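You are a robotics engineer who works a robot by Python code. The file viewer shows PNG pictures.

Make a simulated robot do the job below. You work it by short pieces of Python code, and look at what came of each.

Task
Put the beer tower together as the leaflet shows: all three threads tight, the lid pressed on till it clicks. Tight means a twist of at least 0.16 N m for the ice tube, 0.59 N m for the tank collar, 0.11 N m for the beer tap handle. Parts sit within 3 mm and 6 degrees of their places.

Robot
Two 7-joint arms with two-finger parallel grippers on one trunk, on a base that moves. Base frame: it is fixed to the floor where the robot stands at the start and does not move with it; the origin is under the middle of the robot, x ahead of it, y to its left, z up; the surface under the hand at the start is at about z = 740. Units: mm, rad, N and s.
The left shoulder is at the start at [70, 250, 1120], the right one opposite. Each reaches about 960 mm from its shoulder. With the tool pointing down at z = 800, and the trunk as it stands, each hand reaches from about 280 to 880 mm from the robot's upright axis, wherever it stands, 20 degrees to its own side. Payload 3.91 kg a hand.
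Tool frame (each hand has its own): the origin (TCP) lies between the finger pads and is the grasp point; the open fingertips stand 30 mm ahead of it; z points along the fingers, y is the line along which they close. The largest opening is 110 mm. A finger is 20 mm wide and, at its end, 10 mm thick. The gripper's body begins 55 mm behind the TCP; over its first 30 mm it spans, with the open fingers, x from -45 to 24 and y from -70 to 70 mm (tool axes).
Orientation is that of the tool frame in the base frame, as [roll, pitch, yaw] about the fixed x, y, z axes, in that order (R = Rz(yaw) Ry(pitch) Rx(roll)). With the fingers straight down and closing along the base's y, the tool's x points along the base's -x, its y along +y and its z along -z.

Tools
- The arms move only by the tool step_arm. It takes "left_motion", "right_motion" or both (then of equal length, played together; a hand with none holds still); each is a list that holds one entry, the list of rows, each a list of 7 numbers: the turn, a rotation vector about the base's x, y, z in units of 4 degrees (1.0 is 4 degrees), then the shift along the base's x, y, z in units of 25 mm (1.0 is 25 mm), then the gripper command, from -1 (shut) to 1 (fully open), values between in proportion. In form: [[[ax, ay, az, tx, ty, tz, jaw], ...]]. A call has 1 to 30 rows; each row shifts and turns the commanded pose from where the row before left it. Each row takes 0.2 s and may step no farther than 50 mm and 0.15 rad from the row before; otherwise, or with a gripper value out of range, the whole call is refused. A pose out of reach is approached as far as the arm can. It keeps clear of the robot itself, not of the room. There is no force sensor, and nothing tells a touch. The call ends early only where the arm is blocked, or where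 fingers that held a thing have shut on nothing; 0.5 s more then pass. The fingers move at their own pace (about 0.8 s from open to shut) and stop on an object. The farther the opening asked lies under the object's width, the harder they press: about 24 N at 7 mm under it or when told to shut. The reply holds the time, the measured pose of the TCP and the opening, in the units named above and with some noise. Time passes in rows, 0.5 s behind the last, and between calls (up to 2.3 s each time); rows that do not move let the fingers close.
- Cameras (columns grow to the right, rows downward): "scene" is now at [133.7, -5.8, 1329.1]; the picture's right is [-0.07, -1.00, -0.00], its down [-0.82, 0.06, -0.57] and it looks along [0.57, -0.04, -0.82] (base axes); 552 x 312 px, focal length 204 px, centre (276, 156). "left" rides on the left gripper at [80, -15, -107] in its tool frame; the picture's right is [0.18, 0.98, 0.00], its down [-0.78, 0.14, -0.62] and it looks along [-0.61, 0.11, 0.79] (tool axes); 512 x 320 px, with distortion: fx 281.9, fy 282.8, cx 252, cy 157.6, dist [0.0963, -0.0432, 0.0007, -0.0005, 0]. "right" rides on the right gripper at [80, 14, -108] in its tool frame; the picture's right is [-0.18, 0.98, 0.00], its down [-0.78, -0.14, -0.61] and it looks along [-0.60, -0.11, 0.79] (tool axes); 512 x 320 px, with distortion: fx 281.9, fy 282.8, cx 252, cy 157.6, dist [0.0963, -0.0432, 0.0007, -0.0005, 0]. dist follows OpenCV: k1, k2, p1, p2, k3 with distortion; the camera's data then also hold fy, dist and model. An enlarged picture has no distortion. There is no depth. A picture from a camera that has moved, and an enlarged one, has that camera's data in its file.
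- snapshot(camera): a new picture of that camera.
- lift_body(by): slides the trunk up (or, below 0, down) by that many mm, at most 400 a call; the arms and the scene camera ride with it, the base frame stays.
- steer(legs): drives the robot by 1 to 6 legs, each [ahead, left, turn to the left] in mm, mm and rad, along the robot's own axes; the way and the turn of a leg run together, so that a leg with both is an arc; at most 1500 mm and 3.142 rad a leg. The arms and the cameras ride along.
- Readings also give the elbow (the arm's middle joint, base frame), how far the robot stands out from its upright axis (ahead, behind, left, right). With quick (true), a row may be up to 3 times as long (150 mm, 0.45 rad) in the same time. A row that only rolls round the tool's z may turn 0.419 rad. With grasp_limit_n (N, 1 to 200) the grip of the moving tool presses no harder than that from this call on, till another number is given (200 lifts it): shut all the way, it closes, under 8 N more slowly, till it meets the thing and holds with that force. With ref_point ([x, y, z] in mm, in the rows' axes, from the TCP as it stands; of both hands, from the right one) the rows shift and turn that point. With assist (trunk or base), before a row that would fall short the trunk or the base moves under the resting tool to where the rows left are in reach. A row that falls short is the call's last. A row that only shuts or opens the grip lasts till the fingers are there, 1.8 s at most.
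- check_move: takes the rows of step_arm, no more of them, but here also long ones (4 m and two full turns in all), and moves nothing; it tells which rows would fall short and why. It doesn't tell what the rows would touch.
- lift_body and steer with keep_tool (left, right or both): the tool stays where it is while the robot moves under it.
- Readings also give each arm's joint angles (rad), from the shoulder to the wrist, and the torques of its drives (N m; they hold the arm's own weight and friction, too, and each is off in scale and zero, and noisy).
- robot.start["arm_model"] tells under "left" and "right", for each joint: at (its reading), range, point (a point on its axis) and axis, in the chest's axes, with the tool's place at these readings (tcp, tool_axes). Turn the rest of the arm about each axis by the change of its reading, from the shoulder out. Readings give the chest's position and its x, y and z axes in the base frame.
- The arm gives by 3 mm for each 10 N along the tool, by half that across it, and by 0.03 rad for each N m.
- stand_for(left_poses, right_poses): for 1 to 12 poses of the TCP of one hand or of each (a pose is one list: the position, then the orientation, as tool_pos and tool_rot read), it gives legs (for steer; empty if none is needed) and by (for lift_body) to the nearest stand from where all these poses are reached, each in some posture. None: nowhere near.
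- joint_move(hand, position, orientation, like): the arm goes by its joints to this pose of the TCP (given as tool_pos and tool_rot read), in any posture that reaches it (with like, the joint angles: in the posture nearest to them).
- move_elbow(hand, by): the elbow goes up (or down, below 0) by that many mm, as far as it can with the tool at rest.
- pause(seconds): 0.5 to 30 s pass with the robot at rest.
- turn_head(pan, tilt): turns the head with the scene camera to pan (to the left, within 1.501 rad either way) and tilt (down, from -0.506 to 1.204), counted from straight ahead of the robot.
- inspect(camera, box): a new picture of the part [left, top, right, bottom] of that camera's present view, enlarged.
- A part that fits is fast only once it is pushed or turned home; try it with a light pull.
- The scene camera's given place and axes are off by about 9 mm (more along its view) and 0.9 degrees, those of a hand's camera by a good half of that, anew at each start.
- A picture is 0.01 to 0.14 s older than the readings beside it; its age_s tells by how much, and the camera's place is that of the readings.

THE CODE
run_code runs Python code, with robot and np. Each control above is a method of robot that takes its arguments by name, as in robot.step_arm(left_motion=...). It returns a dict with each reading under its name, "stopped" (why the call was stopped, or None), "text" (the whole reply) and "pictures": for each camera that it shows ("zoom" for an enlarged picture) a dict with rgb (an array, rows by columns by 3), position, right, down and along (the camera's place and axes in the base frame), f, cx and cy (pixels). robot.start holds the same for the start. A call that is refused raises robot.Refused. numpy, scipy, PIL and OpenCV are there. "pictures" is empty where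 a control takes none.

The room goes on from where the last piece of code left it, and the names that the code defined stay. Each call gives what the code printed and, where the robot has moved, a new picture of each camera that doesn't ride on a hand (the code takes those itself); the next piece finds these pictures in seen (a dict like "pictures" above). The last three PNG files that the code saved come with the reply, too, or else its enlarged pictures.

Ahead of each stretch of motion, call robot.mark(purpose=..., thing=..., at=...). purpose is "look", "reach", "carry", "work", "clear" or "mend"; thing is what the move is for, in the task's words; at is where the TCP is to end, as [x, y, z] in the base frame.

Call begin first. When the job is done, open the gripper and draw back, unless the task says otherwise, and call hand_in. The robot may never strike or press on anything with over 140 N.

Request:
begin()

```text
The code runs in /workdir/runs/start0.
time: 0.0
left_tool_pos: [555.8, 203.2, 1159.3]
left_tool_rot: [-3.141, -0.003, 3.141]
left_finger_gap: 110.1
left_joint angles: [1.77, 0.691, -1.223, 1.707, -1.335, 2.011, -2.046]
left_joint torques: [26.56, -2.49, 6.28, -1.22, 0.06, -0.27, 0.01]
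left_elbow: [381.2, 489.8, 1192.4]
right_tool_pos: [481.7, -319.8, 1192.2]
right_tool_rot: [3.141, 0.0, -3.142]
right_finger_gap: 110.0
right_joint angles: [-0.33, 2.318, 0.663, 1.869, -0.845, 1.545, -2.478]
right_joint torques: [13.71, 10.93, 7.92, -6.15, 0.12, -0.16, -0.03]
right_elbow: [174.7, -537.9, 1380.2]
trunk travel left (down, up): [-555.0, 385.0]
robot x, y, heading: [-1.9, -3.4, -0.005]
stands out: [610.0, 290.0, 572.0, 624.0]
chest position: [2.6, 0.4, 1118.2]
chest axes: [[1.0, 0.0, -0.0035], [0.0, 1.0, 0.0003], [0.0035, -0.0003, 1.0]]
head pan, tilt: [-0.068, 0.962]
at 0 s; pictures: scene
```

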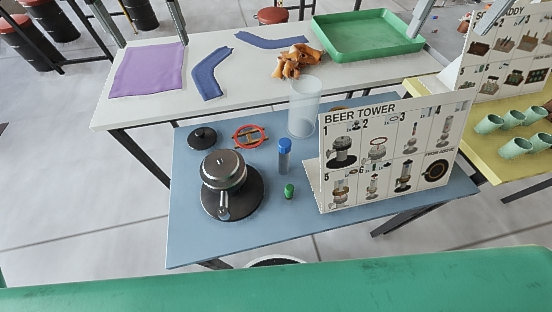

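```python
from PIL import Image
print(robot.start.keys())
def save(p,name,scale=1):
    im=Image.fromarray(p['rgb'])
    if scale!=1: im=im.resize((int(im.width*scale),int(im.height*scale)),Image.LANCZOS)
    im.save(name)
r=robot.inspect(camera='scene',box=[310,85,480,215]); p=r['pictures']['zoom']; print(p['rgb'].shape, {k:v for k,v in p.items() if k!='rgb'}); save(p,'a.png')
r=robot.inspect(camera='scene',box=[175,65,335,230]); p=r['pictures']['zoom']; save(p,'b.png')
print(r['text'])
print(robot.start['arm_model'])
```

```text
dict_keys(['stopped', 'text', 'time', 'left_tool_pos', 'left_tool_rot', 'left_finger_gap', 'left_joint angles', 'left_joint torques', 'left_elbow', 'right_tool_pos', 'right_tool_rot', 'right_finger_gap', 'right_joint angles', 'right_joint torques', 'right_elbow', 'trunk travel left (down, up)', 'robot x, y, heading', 'stands out', 'chest position', 'chest axes', 'head pan, tilt', 'pictures', 'arm_model'])
(312, 552, 3) {'position': array([ 133.7,   -5.8, 1329.1]), 'right': array([-6.870e-02, -9.976e-01, -1.000e-04]), 'down': array([-0.8204,  0.0565, -0.569 ]), 'along': array([ 0.5677, -0.039 , -0.8223]), 'f': 488.9, 'cx': -9.6, 'cy': 170.4, 'age_s': 0.025}
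1.89 times; it has an f, cx and cy of its own
{'left': {'at': [1.77011, 0.69132, -1.224, 1.70693, -1.33588, 2.01079, -2.04605], 'range': [[-1.15192, 2.96706], [-0.40143, 2.56563], [-2.56563, 2.56563], [0.03491, 2.51327], [-2.86234, 2.86234], [-2.00713, 2.00713], [-3.00197, 3.00197]], 'point': [[66.1, 174.8, 0.5], [66.1, 250.4, 0.5], [156.7, 326.9, 19.1], [378.3, 490.9, 71.5], [443.5, 406.4, 126.6], [547.0, 204.0, 234.4], [547.4, 204.0, 179.4]], 'axis': [[0.0, -1.0, 0.0003], [-0.2014, 0.0003, 0.9795], [-0.7546, -0.6376, -0.1549], [0.4017, -0.2621, -0.8775], [-0.4117, 0.8042, -0.4287], [0.889, 0.4578, 0.005], [-0.0059, 0.0005, 1.0]], 'slides': [False, False, False, False, False, False, False], 'tcp': [548.1, 204.0, 44.5], 'tool_axes': [[-1.0, -0.0003, -0.0059], [-0.0003, 1.0, -0.0005], [0.0059, -0.0005, -1.0]]}, 'right': {'at': [-0.32917, 2.31762, 0.6627, 1.86907, -0.84422, 1.54427, -2.47854], 'range': [[-1.15192, 2.96706], [-0.40143, 2.56563], [-2.56563, 2.56563], [0.03491, 2.51327], [-2.86234, 2.86234], [-2.00713, 2.00713], [-3.00197, 3.00197]], 'point': [[66.1, -174.0, 0.6], [66.1, -249.6, 0.6], [92.2, -337.7, 77.9], [170.9, -534.7, 261.7], [273.6, -473.5, 272.4], [471.9, -318.7, 267.0], [472.3, -318.7, 212.0]], 'axis': [[0.0, -1.0, 0.0003], [-0.9474, 0.0001, 0.32], [0.2174, -0.7337, 0.6438], [-0.3977, 0.5358, 0.7448], [0.7881, 0.6151, -0.0216], [-0.6153, 0.7883, -0.0036], [0.0061, 0.0002, -1.0]], 'slides': [False, False, False, False, False, False, False], 'tcp': [473.1, -318.7, 77.0], 'tool_axes': [[-1.0, 0.0002, -0.0061], [0.0002, 1.0, 0.0002], [0.0061, 0.0002, -1.0]]}}
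at 0 s; pictures: a.png, b.png
```

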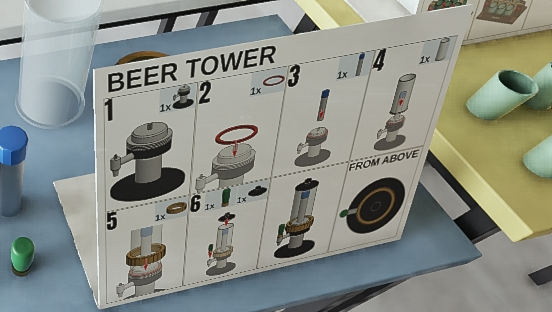

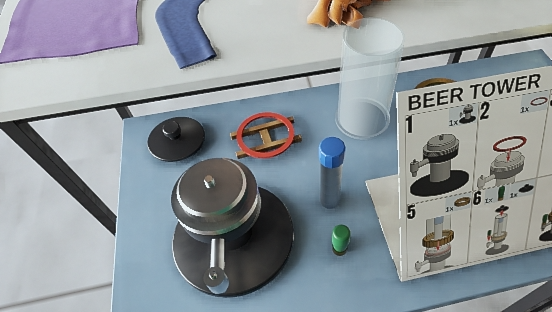

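```python
def zoom(cam,box,name=None,scale=2):
    r=robot.inspect(camera=cam,box=box); p=r['pictures']['zoom']
    if name: save(p,name,scale)
    return p
zoom('scene',[316,115,404,172],'a.png');zoom('scene',[385,100,477,160],'b.png');zoom('scene',[316,160,408,212],'c.png')
```

```text
at 0 s; pictures: a.png, b.png, c.png
```

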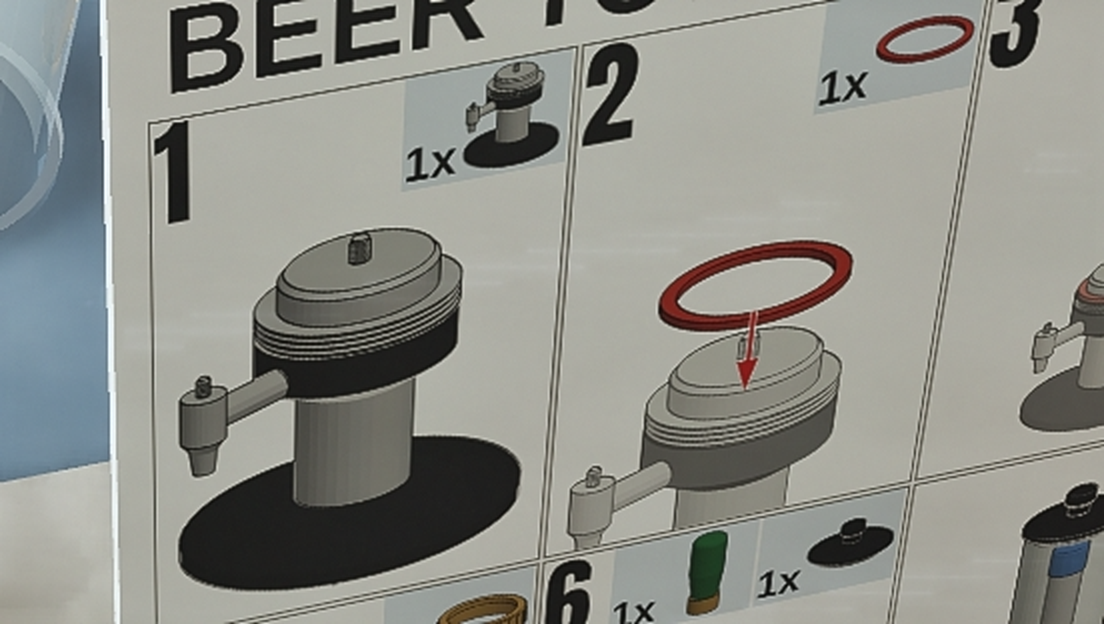

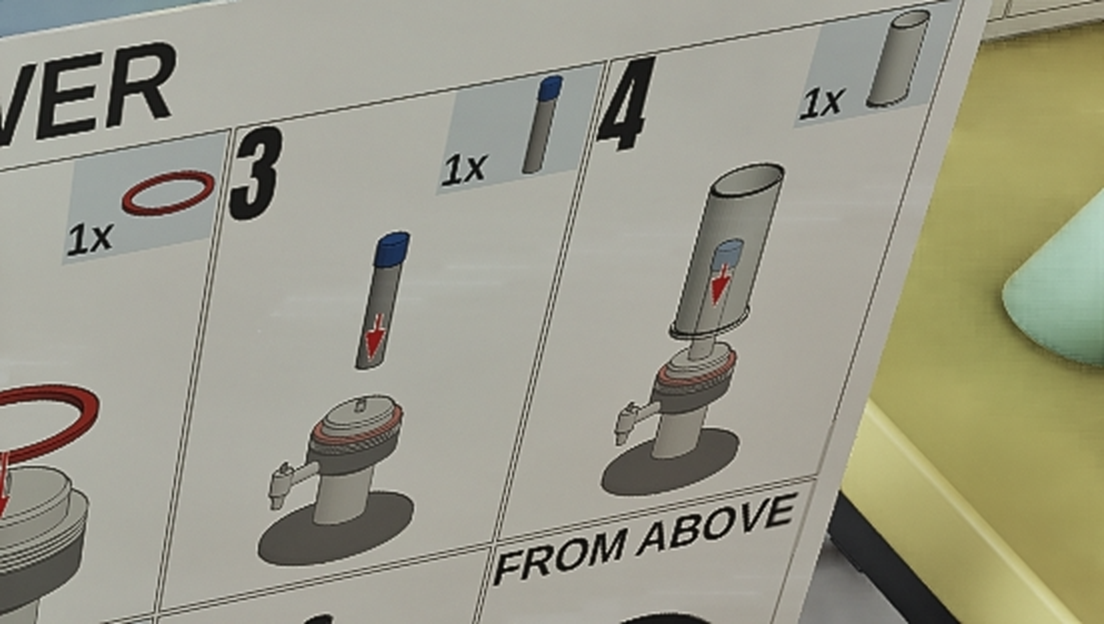

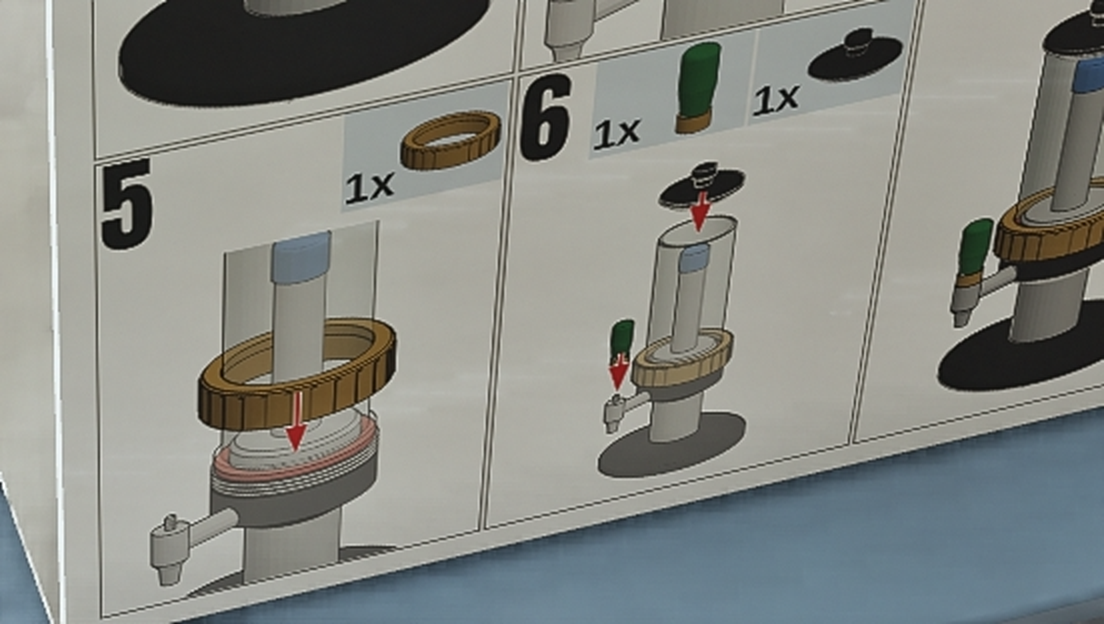

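```python
zoom('scene',[380,145,472,200],'a.png')
for c,n in (('left','b.png'),('right','c.png')):
    r=robot.snapshot(camera=c); p=r['pictures'][c]; save(p,n,2); print({k:v for k,v in p.items() if k!='rgb'})
```

```text
{'position': array([ 474.9,  189.6, 1267. ]), 'right': array([-0.1777,  0.984 ,  0.0015]), 'down': array([0.776 , 0.1392, 0.6152]), 'along': array([ 0.6052,  0.1105, -0.7884]), 'f': 281.9, 'cx': 252.0, 'cy': 157.6, 'fy': 282.8, 'dist': array([ 0.0963, -0.0432,  0.0007, -0.0005,  0.    ]), 'model': 'radial', 'age_s': 0.021}
{'position': array([ 401.5, -305.4, 1300. ]), 'right': array([1.799e-01, 9.837e-01, 4.000e-04]), 'down': array([ 0.7756, -0.1422,  0.615 ]), 'along': array([ 0.605 , -0.1104, -0.7886]), 'f': 281.9, 'cx': 252.0, 'cy': 157.6, 'fy': 282.8, 'dist': array([ 0.0963, -0.0432,  0.0007, -0.0005,  0.    ]), 'model': 'radial', 'age_s': 0.039}
at 0 s; pictures: a.png, b.png, c.png
```

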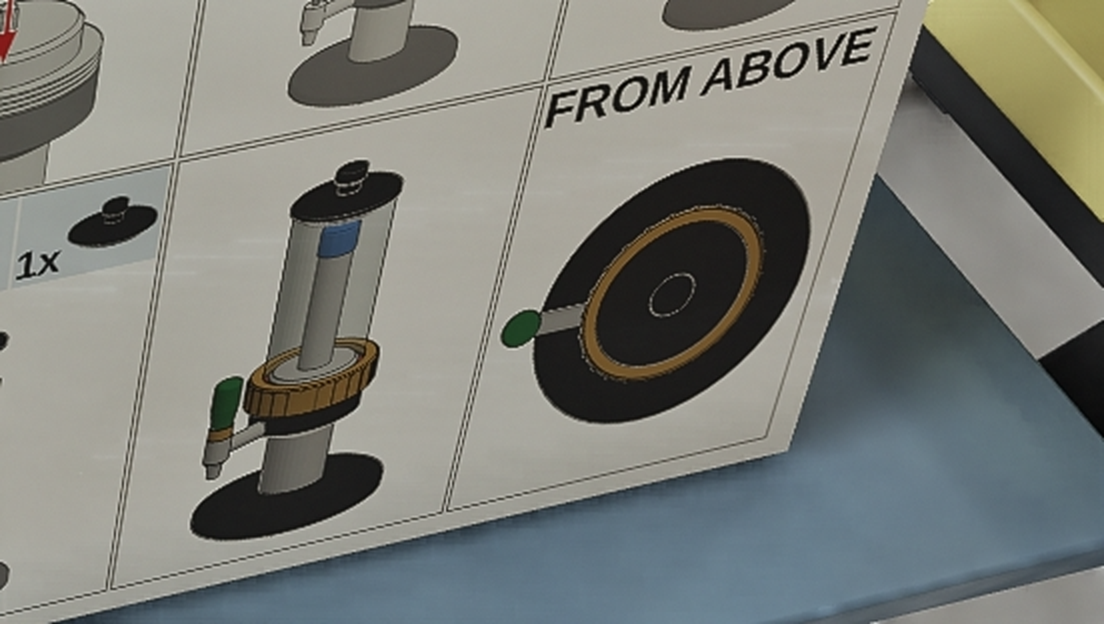

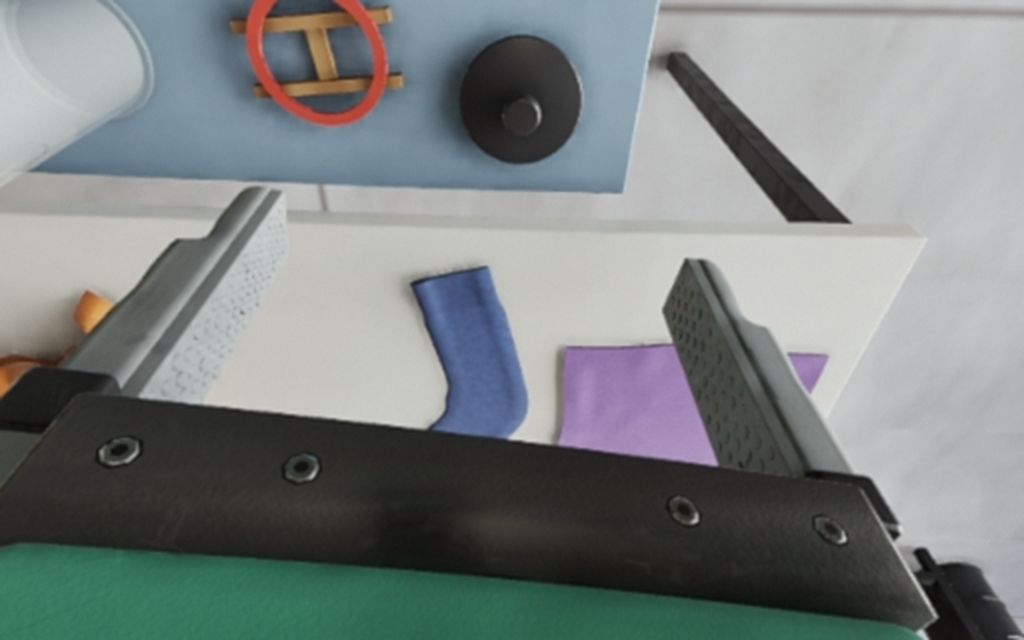

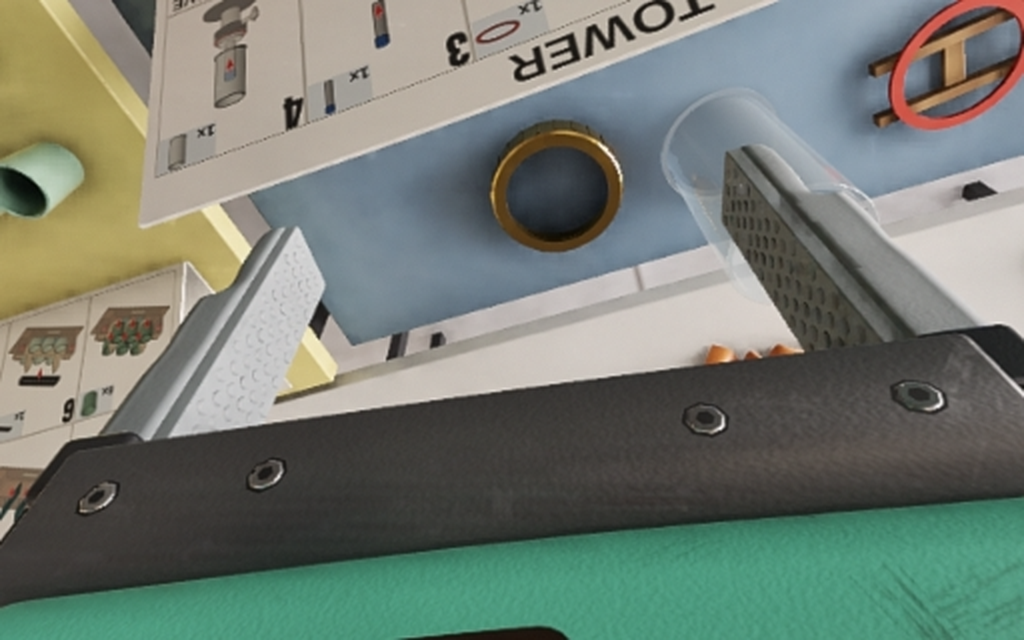

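```python
Z={}
Z['base0']=zoom('scene',[170,140,310,225],'a.png');Z['ring0']=zoom('scene',[182,110,274,162],'b.png');Z['tank0']=zoom('scene',[255,70,385,145],'c.png')
```

```text
at 0 s; pictures: a.png, b.png, c.png
```

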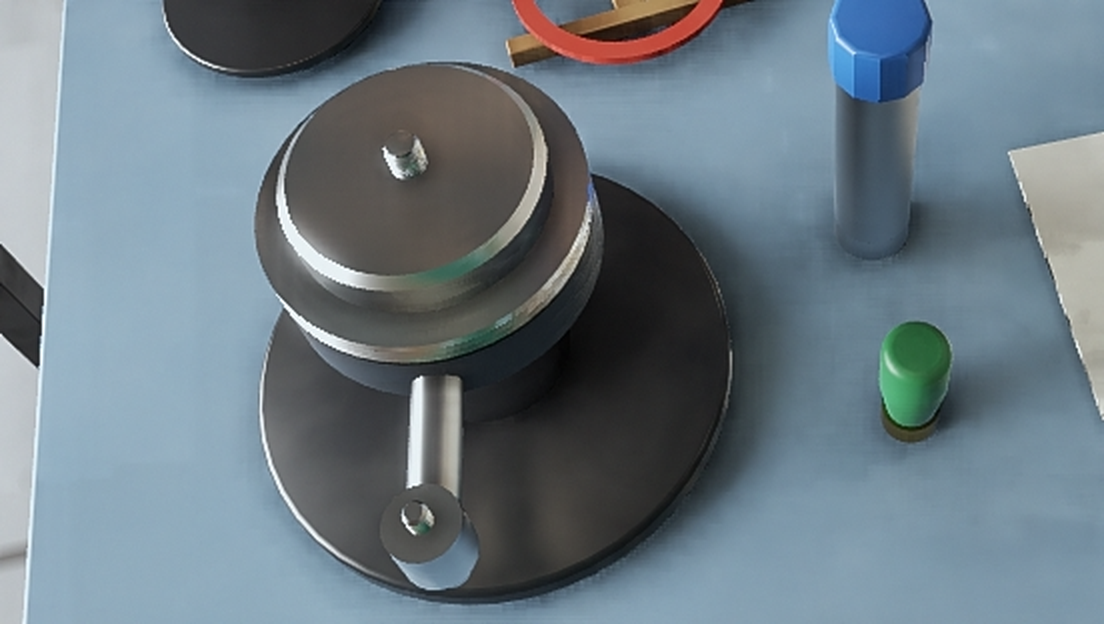

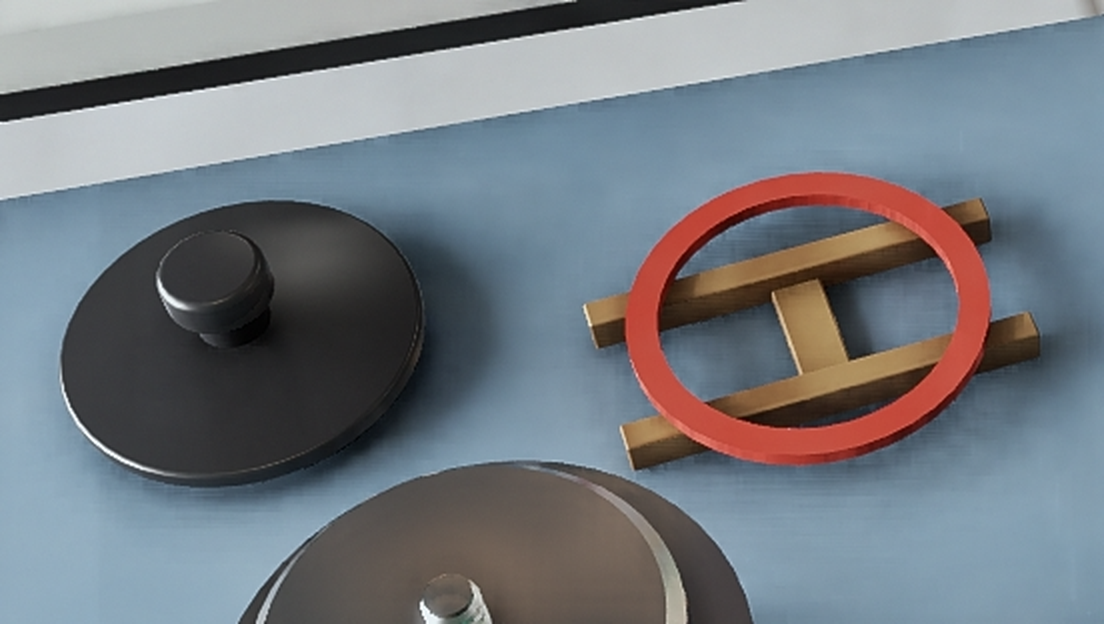

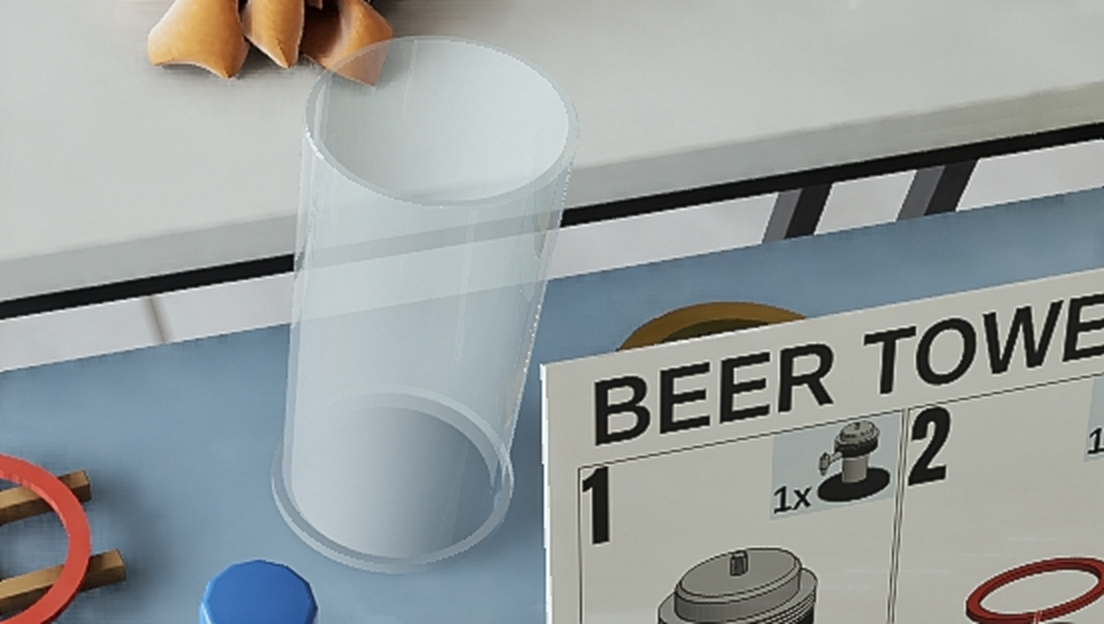

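```python
import cv2
from scipy.spatial.transform import Rotation as Rot
from scipy.optimize import least_squares
def ray(p,u,v):
    if 'dist' in p and p.get('dist') is not None:
        K=np.array([[p['f'],0,p['cx']],[0,p['fy'],p['cy']],[0,0,1]])
        x,y=cv2.undistortPoints(np.array([[[u,v]]],float),K,np.array(p['dist'],float))[0,0]
    else:
        x=(u-p['cx'])/p['f']; y=(v-p['cy'])/p.get('fy',p['f'])
    d=np.array(p['along'])+x*np.array(p['right'])+y*np.array(p['down'])
    return np.array(p['position'],float),d/np.linalg.norm(d)
def onz(p,u,v,z):
    o,d=ray(p,u,v); return o+d*(z-o[2])/d[2]
def proj(p,X):
    X=np.atleast_2d(np.array(X,float))-np.array(p['position'])
    c=np.stack([X@np.array(p['right']),X@np.array(p['down']),X@np.array(p['along'])],1)
    x=c[:,0]/c[:,2];y=c[:,1]/c[:,2]
    if 'dist' in p and p.get('dist') is not None:
        k1,k2,p1,p2,k3=p['dist'];r2=x*x+y*y;g=1+k1*r2+k2*r2*r2+k3*r2**3
        x,y=x*g+2*p1*x*y+p2*(r2+2*x*x),y*g+p1*(r2+2*y*y)+2*p2*x*y
    return np.stack([p['cx']+p['f']*x,p['cy']+p.get('fy',p['f'])*y],1)
def tri(obs):
    A=np.zeros((3,3));b=np.zeros(3);rs=[]
    for p,u,v in obs:
        o,d=ray(p,u,v);M=np.eye(3)-np.outer(d,d);A+=M;b+=M@o;rs.append((o,M))
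    X=np.linalg.solve(A,b)
    return X,[round(float(np.linalg.norm(M@(X-o))),2) for o,M in rs]
np.set_printoptions(precision=2,suppress=True,linewidth=150)
Z['Lring']=zoom('left',[100,0,310,100],'a.png');Z['Rcol']=zoom('right',[230,30,390,140],'b.png');Z['Rring']=zoom('right',[400,0,512,75],'c.png')
for k in Z: print(k,Z[k]['rgb'].shape,{a:b for a,b in Z[k].items() if a in('f','fy','cx','cy','dist')})
```

```text
base0 (312, 552, 3) {'f': 747.7, 'cx': 408.1, 'cy': 58.7}
ring0 (312, 552, 3) {'f': 1222.1, 'cx': 564.0, 'cy': 276.0}
tank0 (312, 552, 3) {'f': 847.4, 'cx': 93.0, 'cy': 357.8}
Lring (320, 512, 3) {'f': 701.7, 'cx': 368.5, 'cy': 394.8}
Rcol (320, 512, 3) {'f': 836.2, 'cx': 87.7, 'cy': 370.9}
Rring (320, 512, 3) {'f': 1238.7, 'cx': -602.1, 'cy': 665.3}
at 0 s; pictures: a.png, b.png, c.png
```

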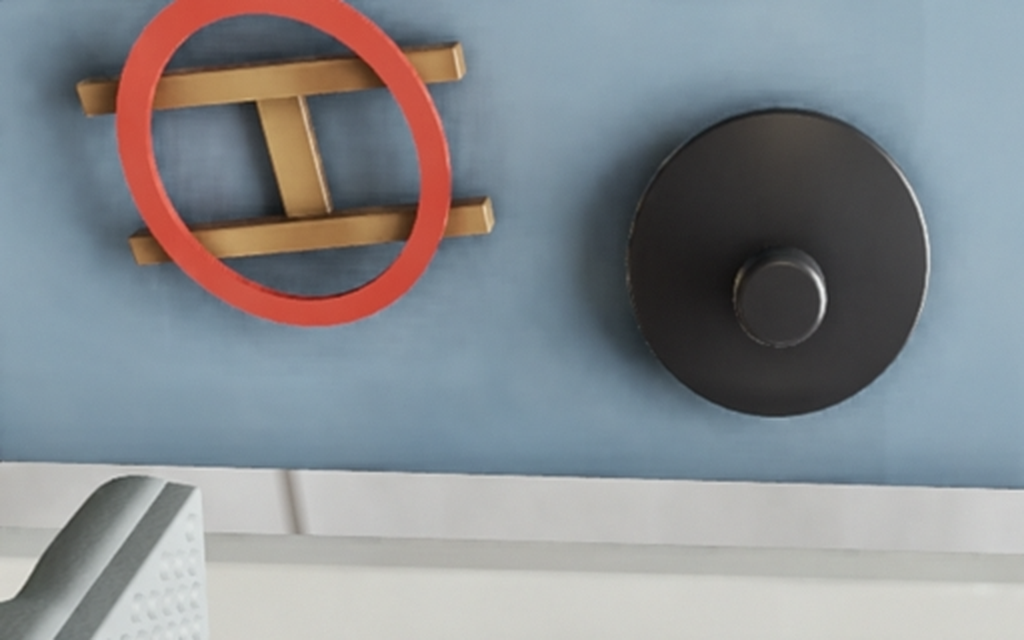

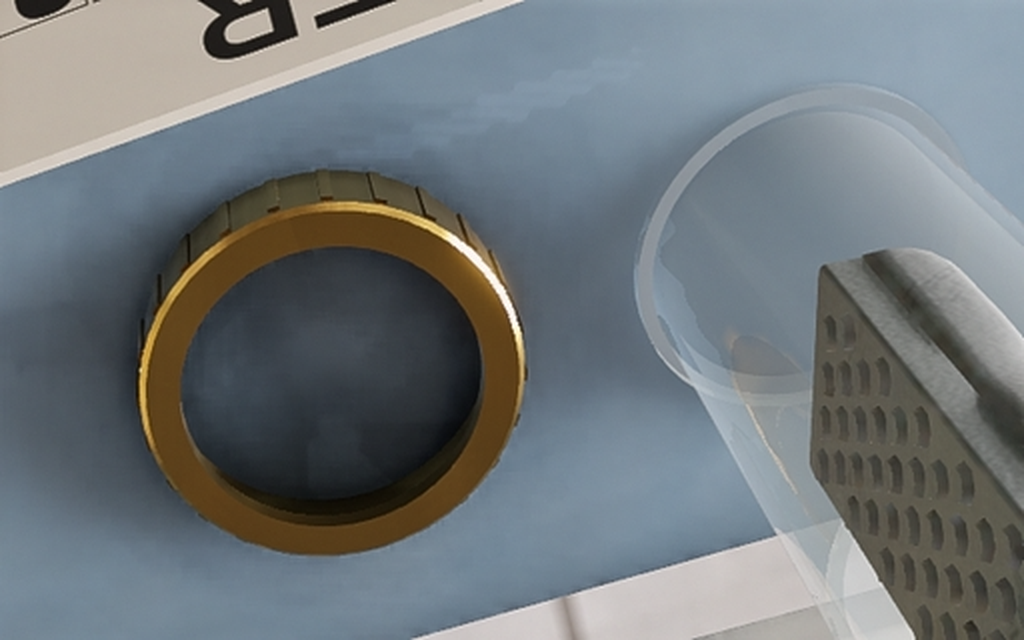

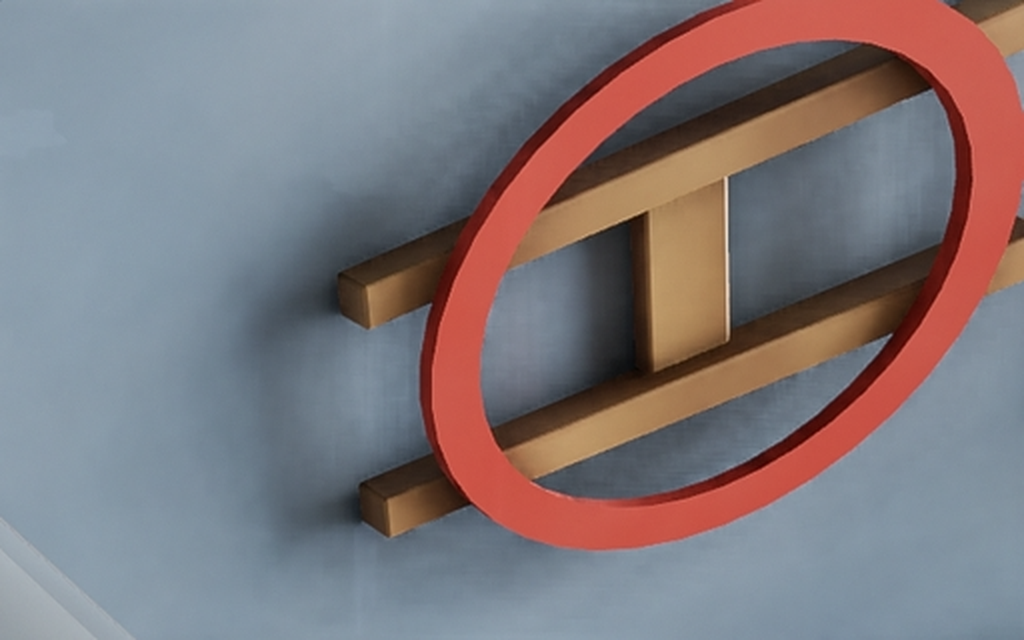

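```python
def O(k,u,v): return (Z[k],u/2,v/2)
print(tri([O('ring0',1040,331),O('Lring',79,85),O('Rring',367,288)]))
print(tri([O('ring0',1030,311),O('Lring',85,117),O('Rring',370,329)]))
print(tri([O('ring0',990,215),O('Lring',131,238),O('Rring',387,500)]))
print(tri([O('ring0',980,197),O('Lring',138,265),O('Rring',390,538)]))
print('LR',tri([O('Lring',138,265),O('Rring',390,538)]),tri([O('Lring',85,117),O('Rring',370,329)]))
print('bot',tri([O('ring0',1040,355),O('Rring',338,273)]))
print(tri([O('ring0',584,304),O('Lring',491,232)]))
print(tri([O('ring0',629,447),O('Lring',458,44)]))
print('knob',tri([O('ring0',211,269),O('Lring',779,303)]))
def circfit(p,pts,z):
    P=np.array([onz(p,u/2,v/2,z) for u,v in pts])[:,:2]
    A=np.c_[2*P,np.ones(len(P))];s=np.linalg.lstsq(A,(P**2).sum(1),rcond=None)[0]
    c=s[:2];r=np.sqrt(s[2]+c@c);return c,round(2*r,1),np.linalg.norm(P-c,axis=1)-r
print('base plate',circfit(Z['base0'],[(261,400),(731,350),(470,592),(680,220),(330,550),(660,510),(283,310),(600,175)],748))
print('ring',circfit(Z['ring0'],[(626,325),(820,172),(990,300),(800,452),(680,222),(950,395)],757))
print('ring in',circfit(Z['ring0'],[(658,325),(820,194),(959,300),(800,429)],757))
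print('tank bot',circfit(Z['tank0'],[(273,480),(400,573),(513,480),(400,388),(300,535),(480,540)],742))
print('collar',circfit(Z['Rcol'],[(139,380),(330,202),(525,360),(330,555)],765))
print('collar in',circfit(Z['Rcol'],[(181,385),(330,247),(482,365),(330,526)],765))
print('lid',circfit(Z['Lring'],[(628,265),(780,112),(930,260),(780,417)],752))
```

```text
(array([610.43,  -8.36, 756.35]), [3.84, 4.17, 4.93])
(array([619.26,  -6.33, 756.72]), [2.99, 4.48, 5.05])
(array([657.93,   4.91, 757.22]), [3.75, 3.98, 4.79])
(array([666.76,   7.27, 757.15]), [3.02, 3.94, 4.54])
LR (array([666.98,   9.06, 755.58]), [3.88, 3.88]) (array([619.38,  -4.55, 755.32]), [4.46, 4.46])
bot (array([602.97, -12.21, 754.59]), [1.42, 1.42])
(array([640.56, 129.86, 746.77]), [0.8, 0.8])
(array([582.22, 113.92, 747.48]), [1.84, 1.84])
knob (array([637.02, 234.53, 776.12]), [0.0, 0.0])
base plate (array([420.08, 109.97]), np.float64(198.4), array([-0.39, -0.36,  0.06,  1.12,  0.91, -0.66, -0.3 , -0.41]))
ring (array([626.43,  58.  ]), np.float64(111.5), array([ 0.03,  0.4 , -0.54, -0.07, -0.27,  0.44]))
ring in (array([626.19,  58.19]), np.float64(92.8), array([-0.5 ,  0.47, -0.5 ,  0.52]))
tank bot (array([ 668.66, -138.49]), np.float64(113.6), array([-1.56,  2.18, -0.01,  1.01,  0.36, -2.08]))
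collar (array([ 669.1 , -298.93]), np.float64(133.9), array([ 0.12, -0.14,  0.12, -0.11]))
collar in (array([ 670.42, -299.1 ]), np.float64(105.6), array([-0.25,  0.28, -0.25,  0.21]))
lid (array([634.9 , 234.66]), np.float64(108.7), array([ 0.16, -0.17,  0.16, -0.15]))
at 0 s; pictures: none, as the robot has not moved
```

```python
S=dict(robot.start)
def pose(r,h): return np.array(r[h+'_tool_pos'],float),Rot.from_euler('xyz',r[h+'_tool_rot']).as_matrix()
def zoom(cam,box,name=None,scale=2):
    r=robot.inspect(camera=cam,box=[float(b) for b in box]); p=r['pictures']['zoom']; p['cam']=cam; p['S']={k:v for k,v in S.items() if k not in('pictures','arm_model')}
    if name: save(p,name,scale)
    return p
r=robot.snapshot(camera='left'); print(r.keys(), r['text'])
for h in('left','right'):
    p=robot.snapshot(camera=h)['pictures'][h]; t,R=pose(S,h)
    print(h,proj(p,[t+R@np.array([x,y,30]) for y in(-55,55) for x in(10,-10)]))
    print((p['position']-t)@R, np.array([p['right'],p['down'],p['along']])@R*1000)
Z['Lf1']=zoom('left',[60,80,190,170],'a.png');Z['Lf2']=zoom('left',[300,115,430,205],'b.png');Z['Rf1']=zoom('right',[80,100,210,190],'c.png')
```

```text
dict_keys(['stopped', 'text', 'taken', 'pictures']) taken
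left [[147.42  88.05]
 [149.36 121.51]
 [350.07 121.3 ]
 [336.87 149.77]]
[  81.21  -13.71 -107.45] [[ 178.29  983.89   -1.55]
 [-774.07  139.29 -617.61]
 [-607.5   111.32  786.52]]
right [[151.89 120.71]
 [165.31 149.34]
 [354.58  87.03]
 [352.87 120.61]]
[  80.21   14.43 -107.79] [[-179.5   983.77    0.18]
 [-775.66 -141.52 -615.08]
 [-605.04 -110.62  788.53]]
at 0 s; pictures: a.png, b.png, c.png
```

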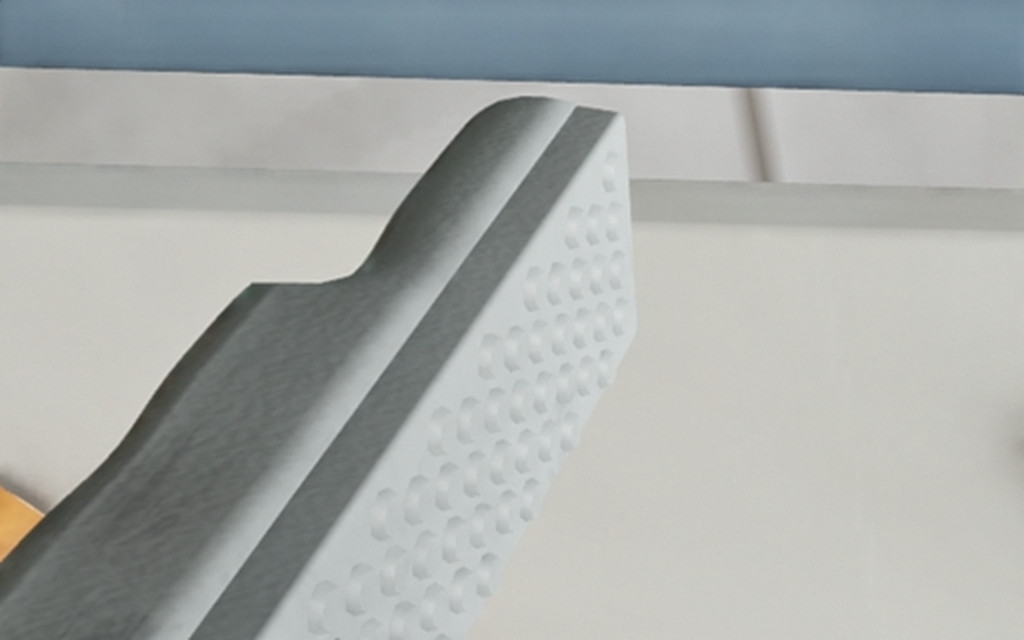

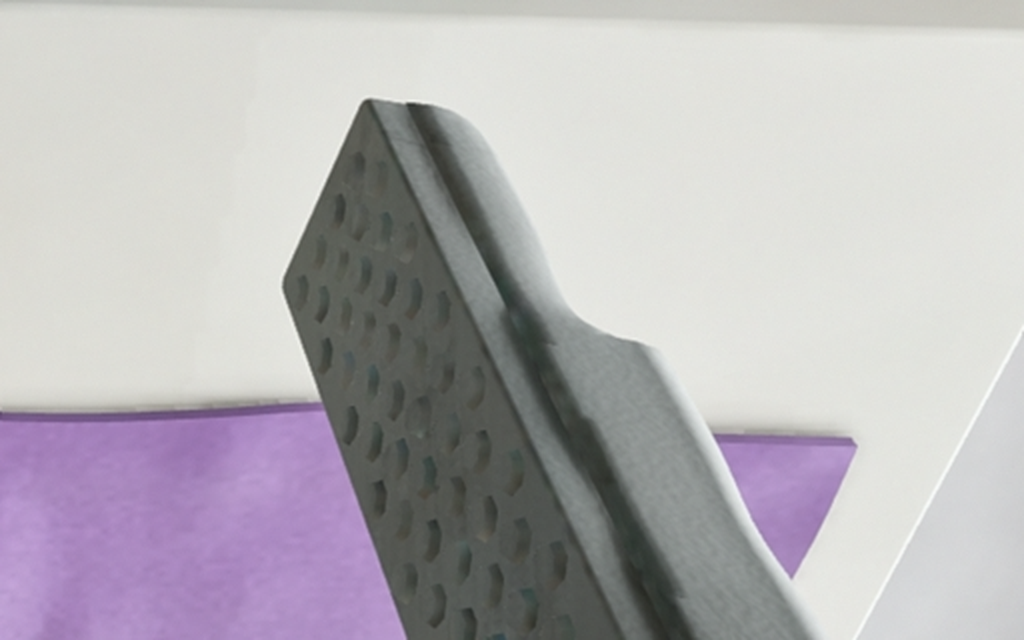

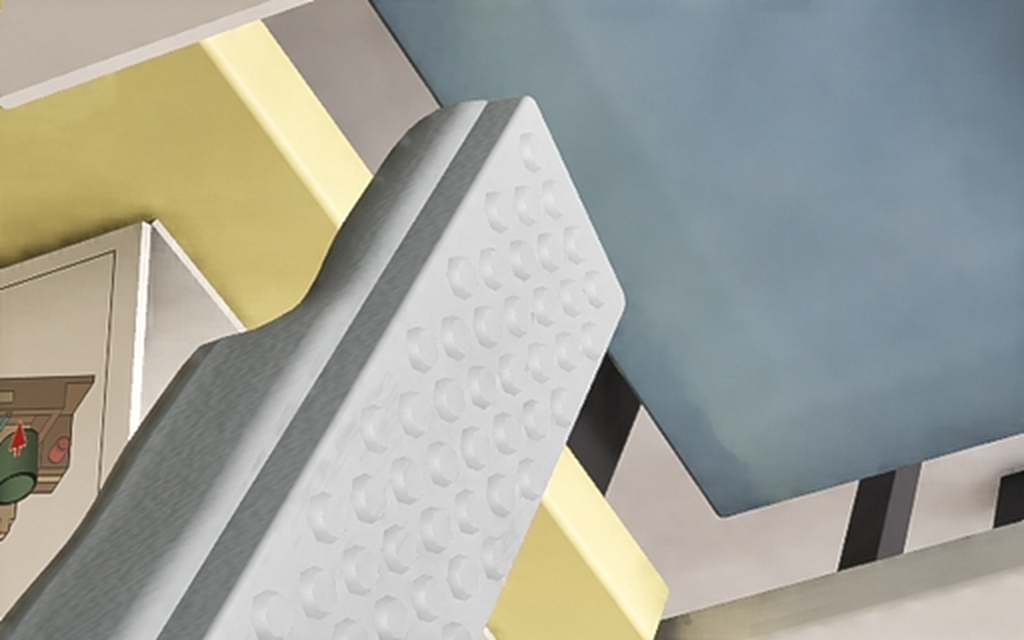

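```python
Z['Rf2']=zoom('right',[330,60,460,150],'a.png')
def tool_ray(k,u,v):
    p=Z[k];o,d=ray(p,u/2,v/2);t,R=pose(S,p['cam']);return (o-t)@R,d@R
for k,u,v in [('Lf1',625,112),('Lf1',637,333),('Lf2',366,96),('Lf2',281,286),('Rf1',531,94),('Rf1',627,304)]:
    o,d=tool_ray(k,u,v);print(k,o+d*(30-o[2])/d[2])
Z['tube0']=zoom('scene',[235,134,345,204],'b.png')
Z['top0']=zoom('scene',[180,143,272,195],'c.png')
```

```text
Lf1 [  5.35 -57.72  30.  ]
Lf1 [-14.03 -57.81  30.  ]
Lf2 [ 4.94 52.85 30.  ]
Lf2 [-14.59  52.82  30.  ]
Rf1 [ 14.88 -54.67  30.  ]
Rf1 [ -5.19 -54.67  30.  ]
at 0 s; pictures: a.png, b.png, c.png
```

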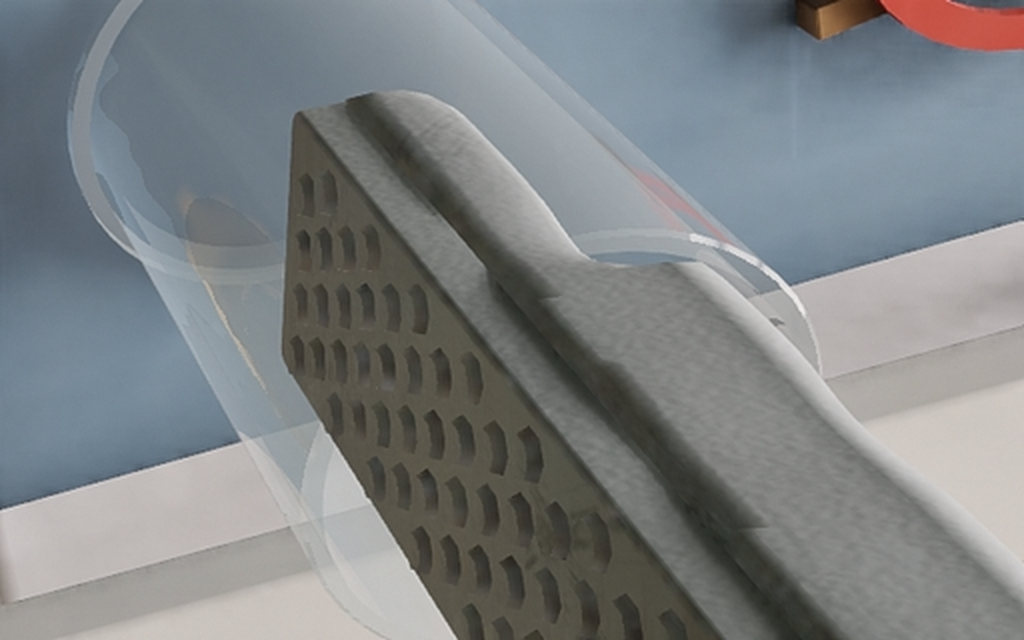

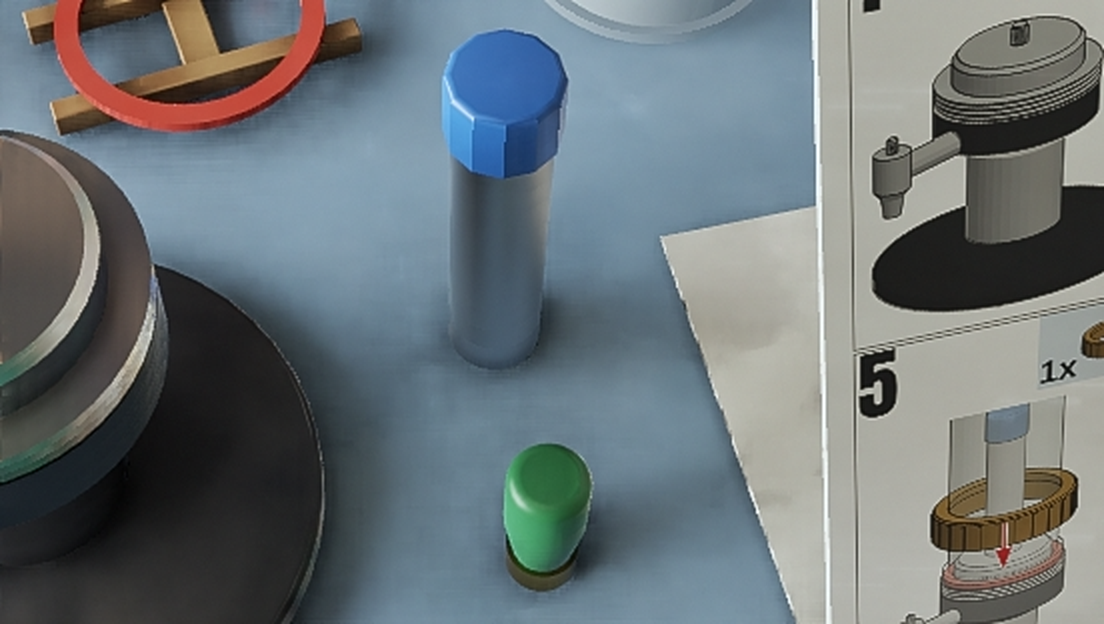

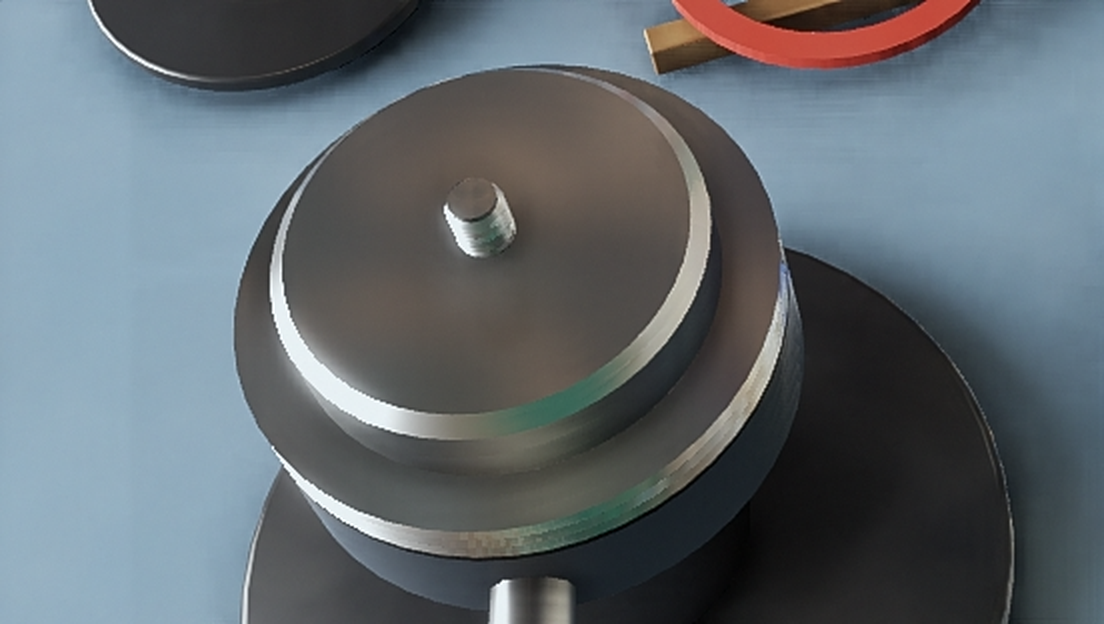

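```python
np.set_printoptions(precision=4)
for h in('left','right','scene'):
  for i in range(3):
    p=robot.snapshot(camera=h)['pictures'][h]; print(h,p['position'],p['along'],p['right'])
np.set_printoptions(precision=2)
for k,u,v in [('Rf2',295,110),('Rf2',281,361)]:
    o,d=tool_ray(k,u,v);print(k,o+d*(30-o[2])/d[2])
Z['Sfar']=zoom('scene',[80,30,270,137],'a.png')
Z['Lfar']=zoom('left',[190,60,480,241],'b.png')
Z['Sfar2']=zoom('scene',[380,50,540,140],'c.png')
```

```text
left [ 474.9  189.6 1267. ] [ 0.6052  0.1105 -0.7884] [-0.1777  0.984   0.0015]
left [ 474.9  189.6 1267. ] [ 0.6052  0.1105 -0.7884] [-0.1777  0.984   0.0015]
left [ 474.9  189.6 1267. ] [ 0.6052  0.1105 -0.7884] [-0.1777  0.984   0.0015]
right [ 401.5 -305.4 1300. ] [ 0.605  -0.1104 -0.7886] [0.1799 0.9837 0.0004]
right [ 401.5 -305.4 1300. ] [ 0.605  -0.1104 -0.7886] [0.1799 0.9837 0.0004]
right [ 401.5 -305.4 1300. ] [ 0.605  -0.1104 -0.7886] [0.1799 0.9837 0.0004]
scene [ 133.7   -5.8 1329.1] [ 0.5677 -0.039  -0.8223] [-0.0687 -0.9976 -0.0001]
scene [ 133.7   -5.8 1329.1] [ 0.5677 -0.039  -0.8223] [-0.0687 -0.9976 -0.0001]
scene [ 133.7   -5.8 1329.1] [ 0.5677 -0.039  -0.8223] [-0.0687 -0.9976 -0.0001]
Rf2 [15.56 58.64 30.  ]
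Rf2 [-4.56 58.66 30.  ]
at 0 s; pictures: a.png, b.png, c.png
```

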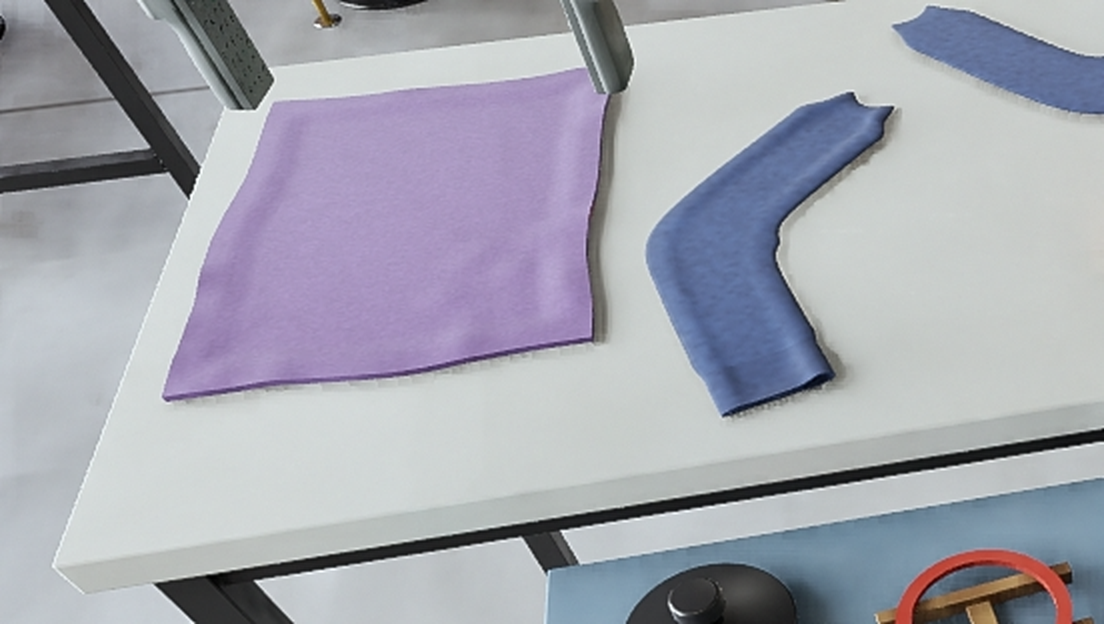

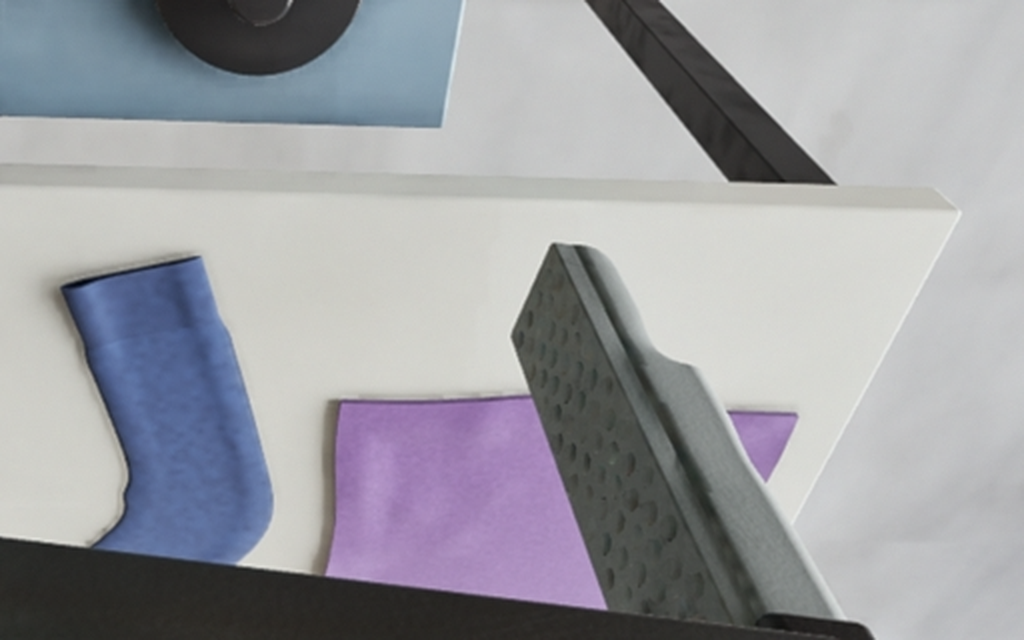

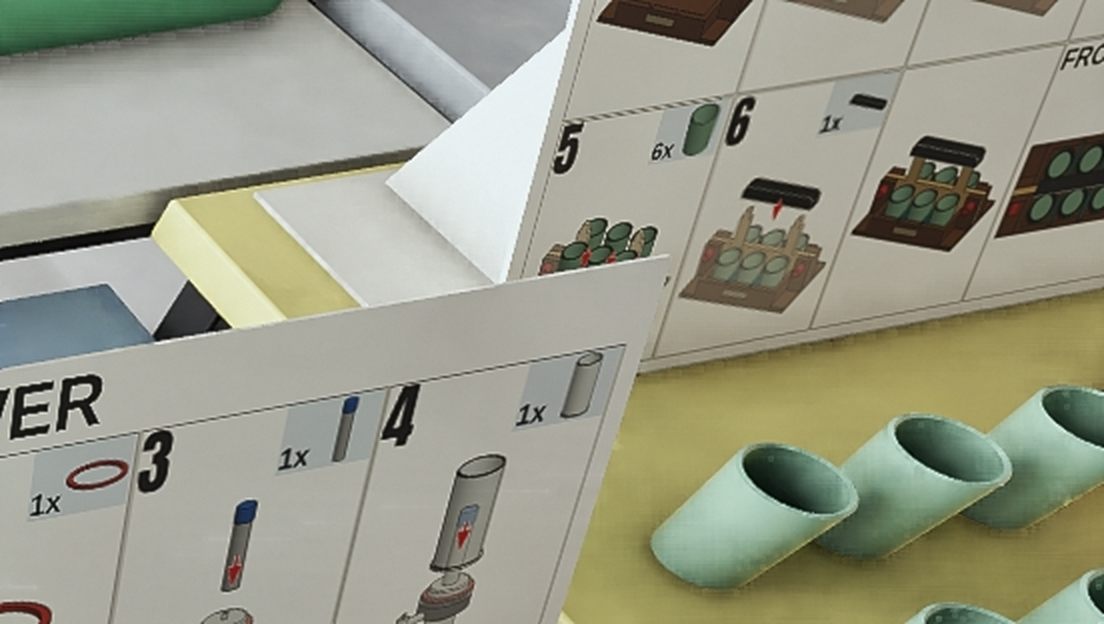

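```python
Z['Rleaf']=zoom('right',[40,0,260,137],'a.png')
Z['SfL']=zoom('scene',[102,8,196,61],'b.png')
Z['SfR']=zoom('scene',[390,0,490,57],'c.png')
```

```text
at 0 s; pictures: a.png, b.png, c.png
```

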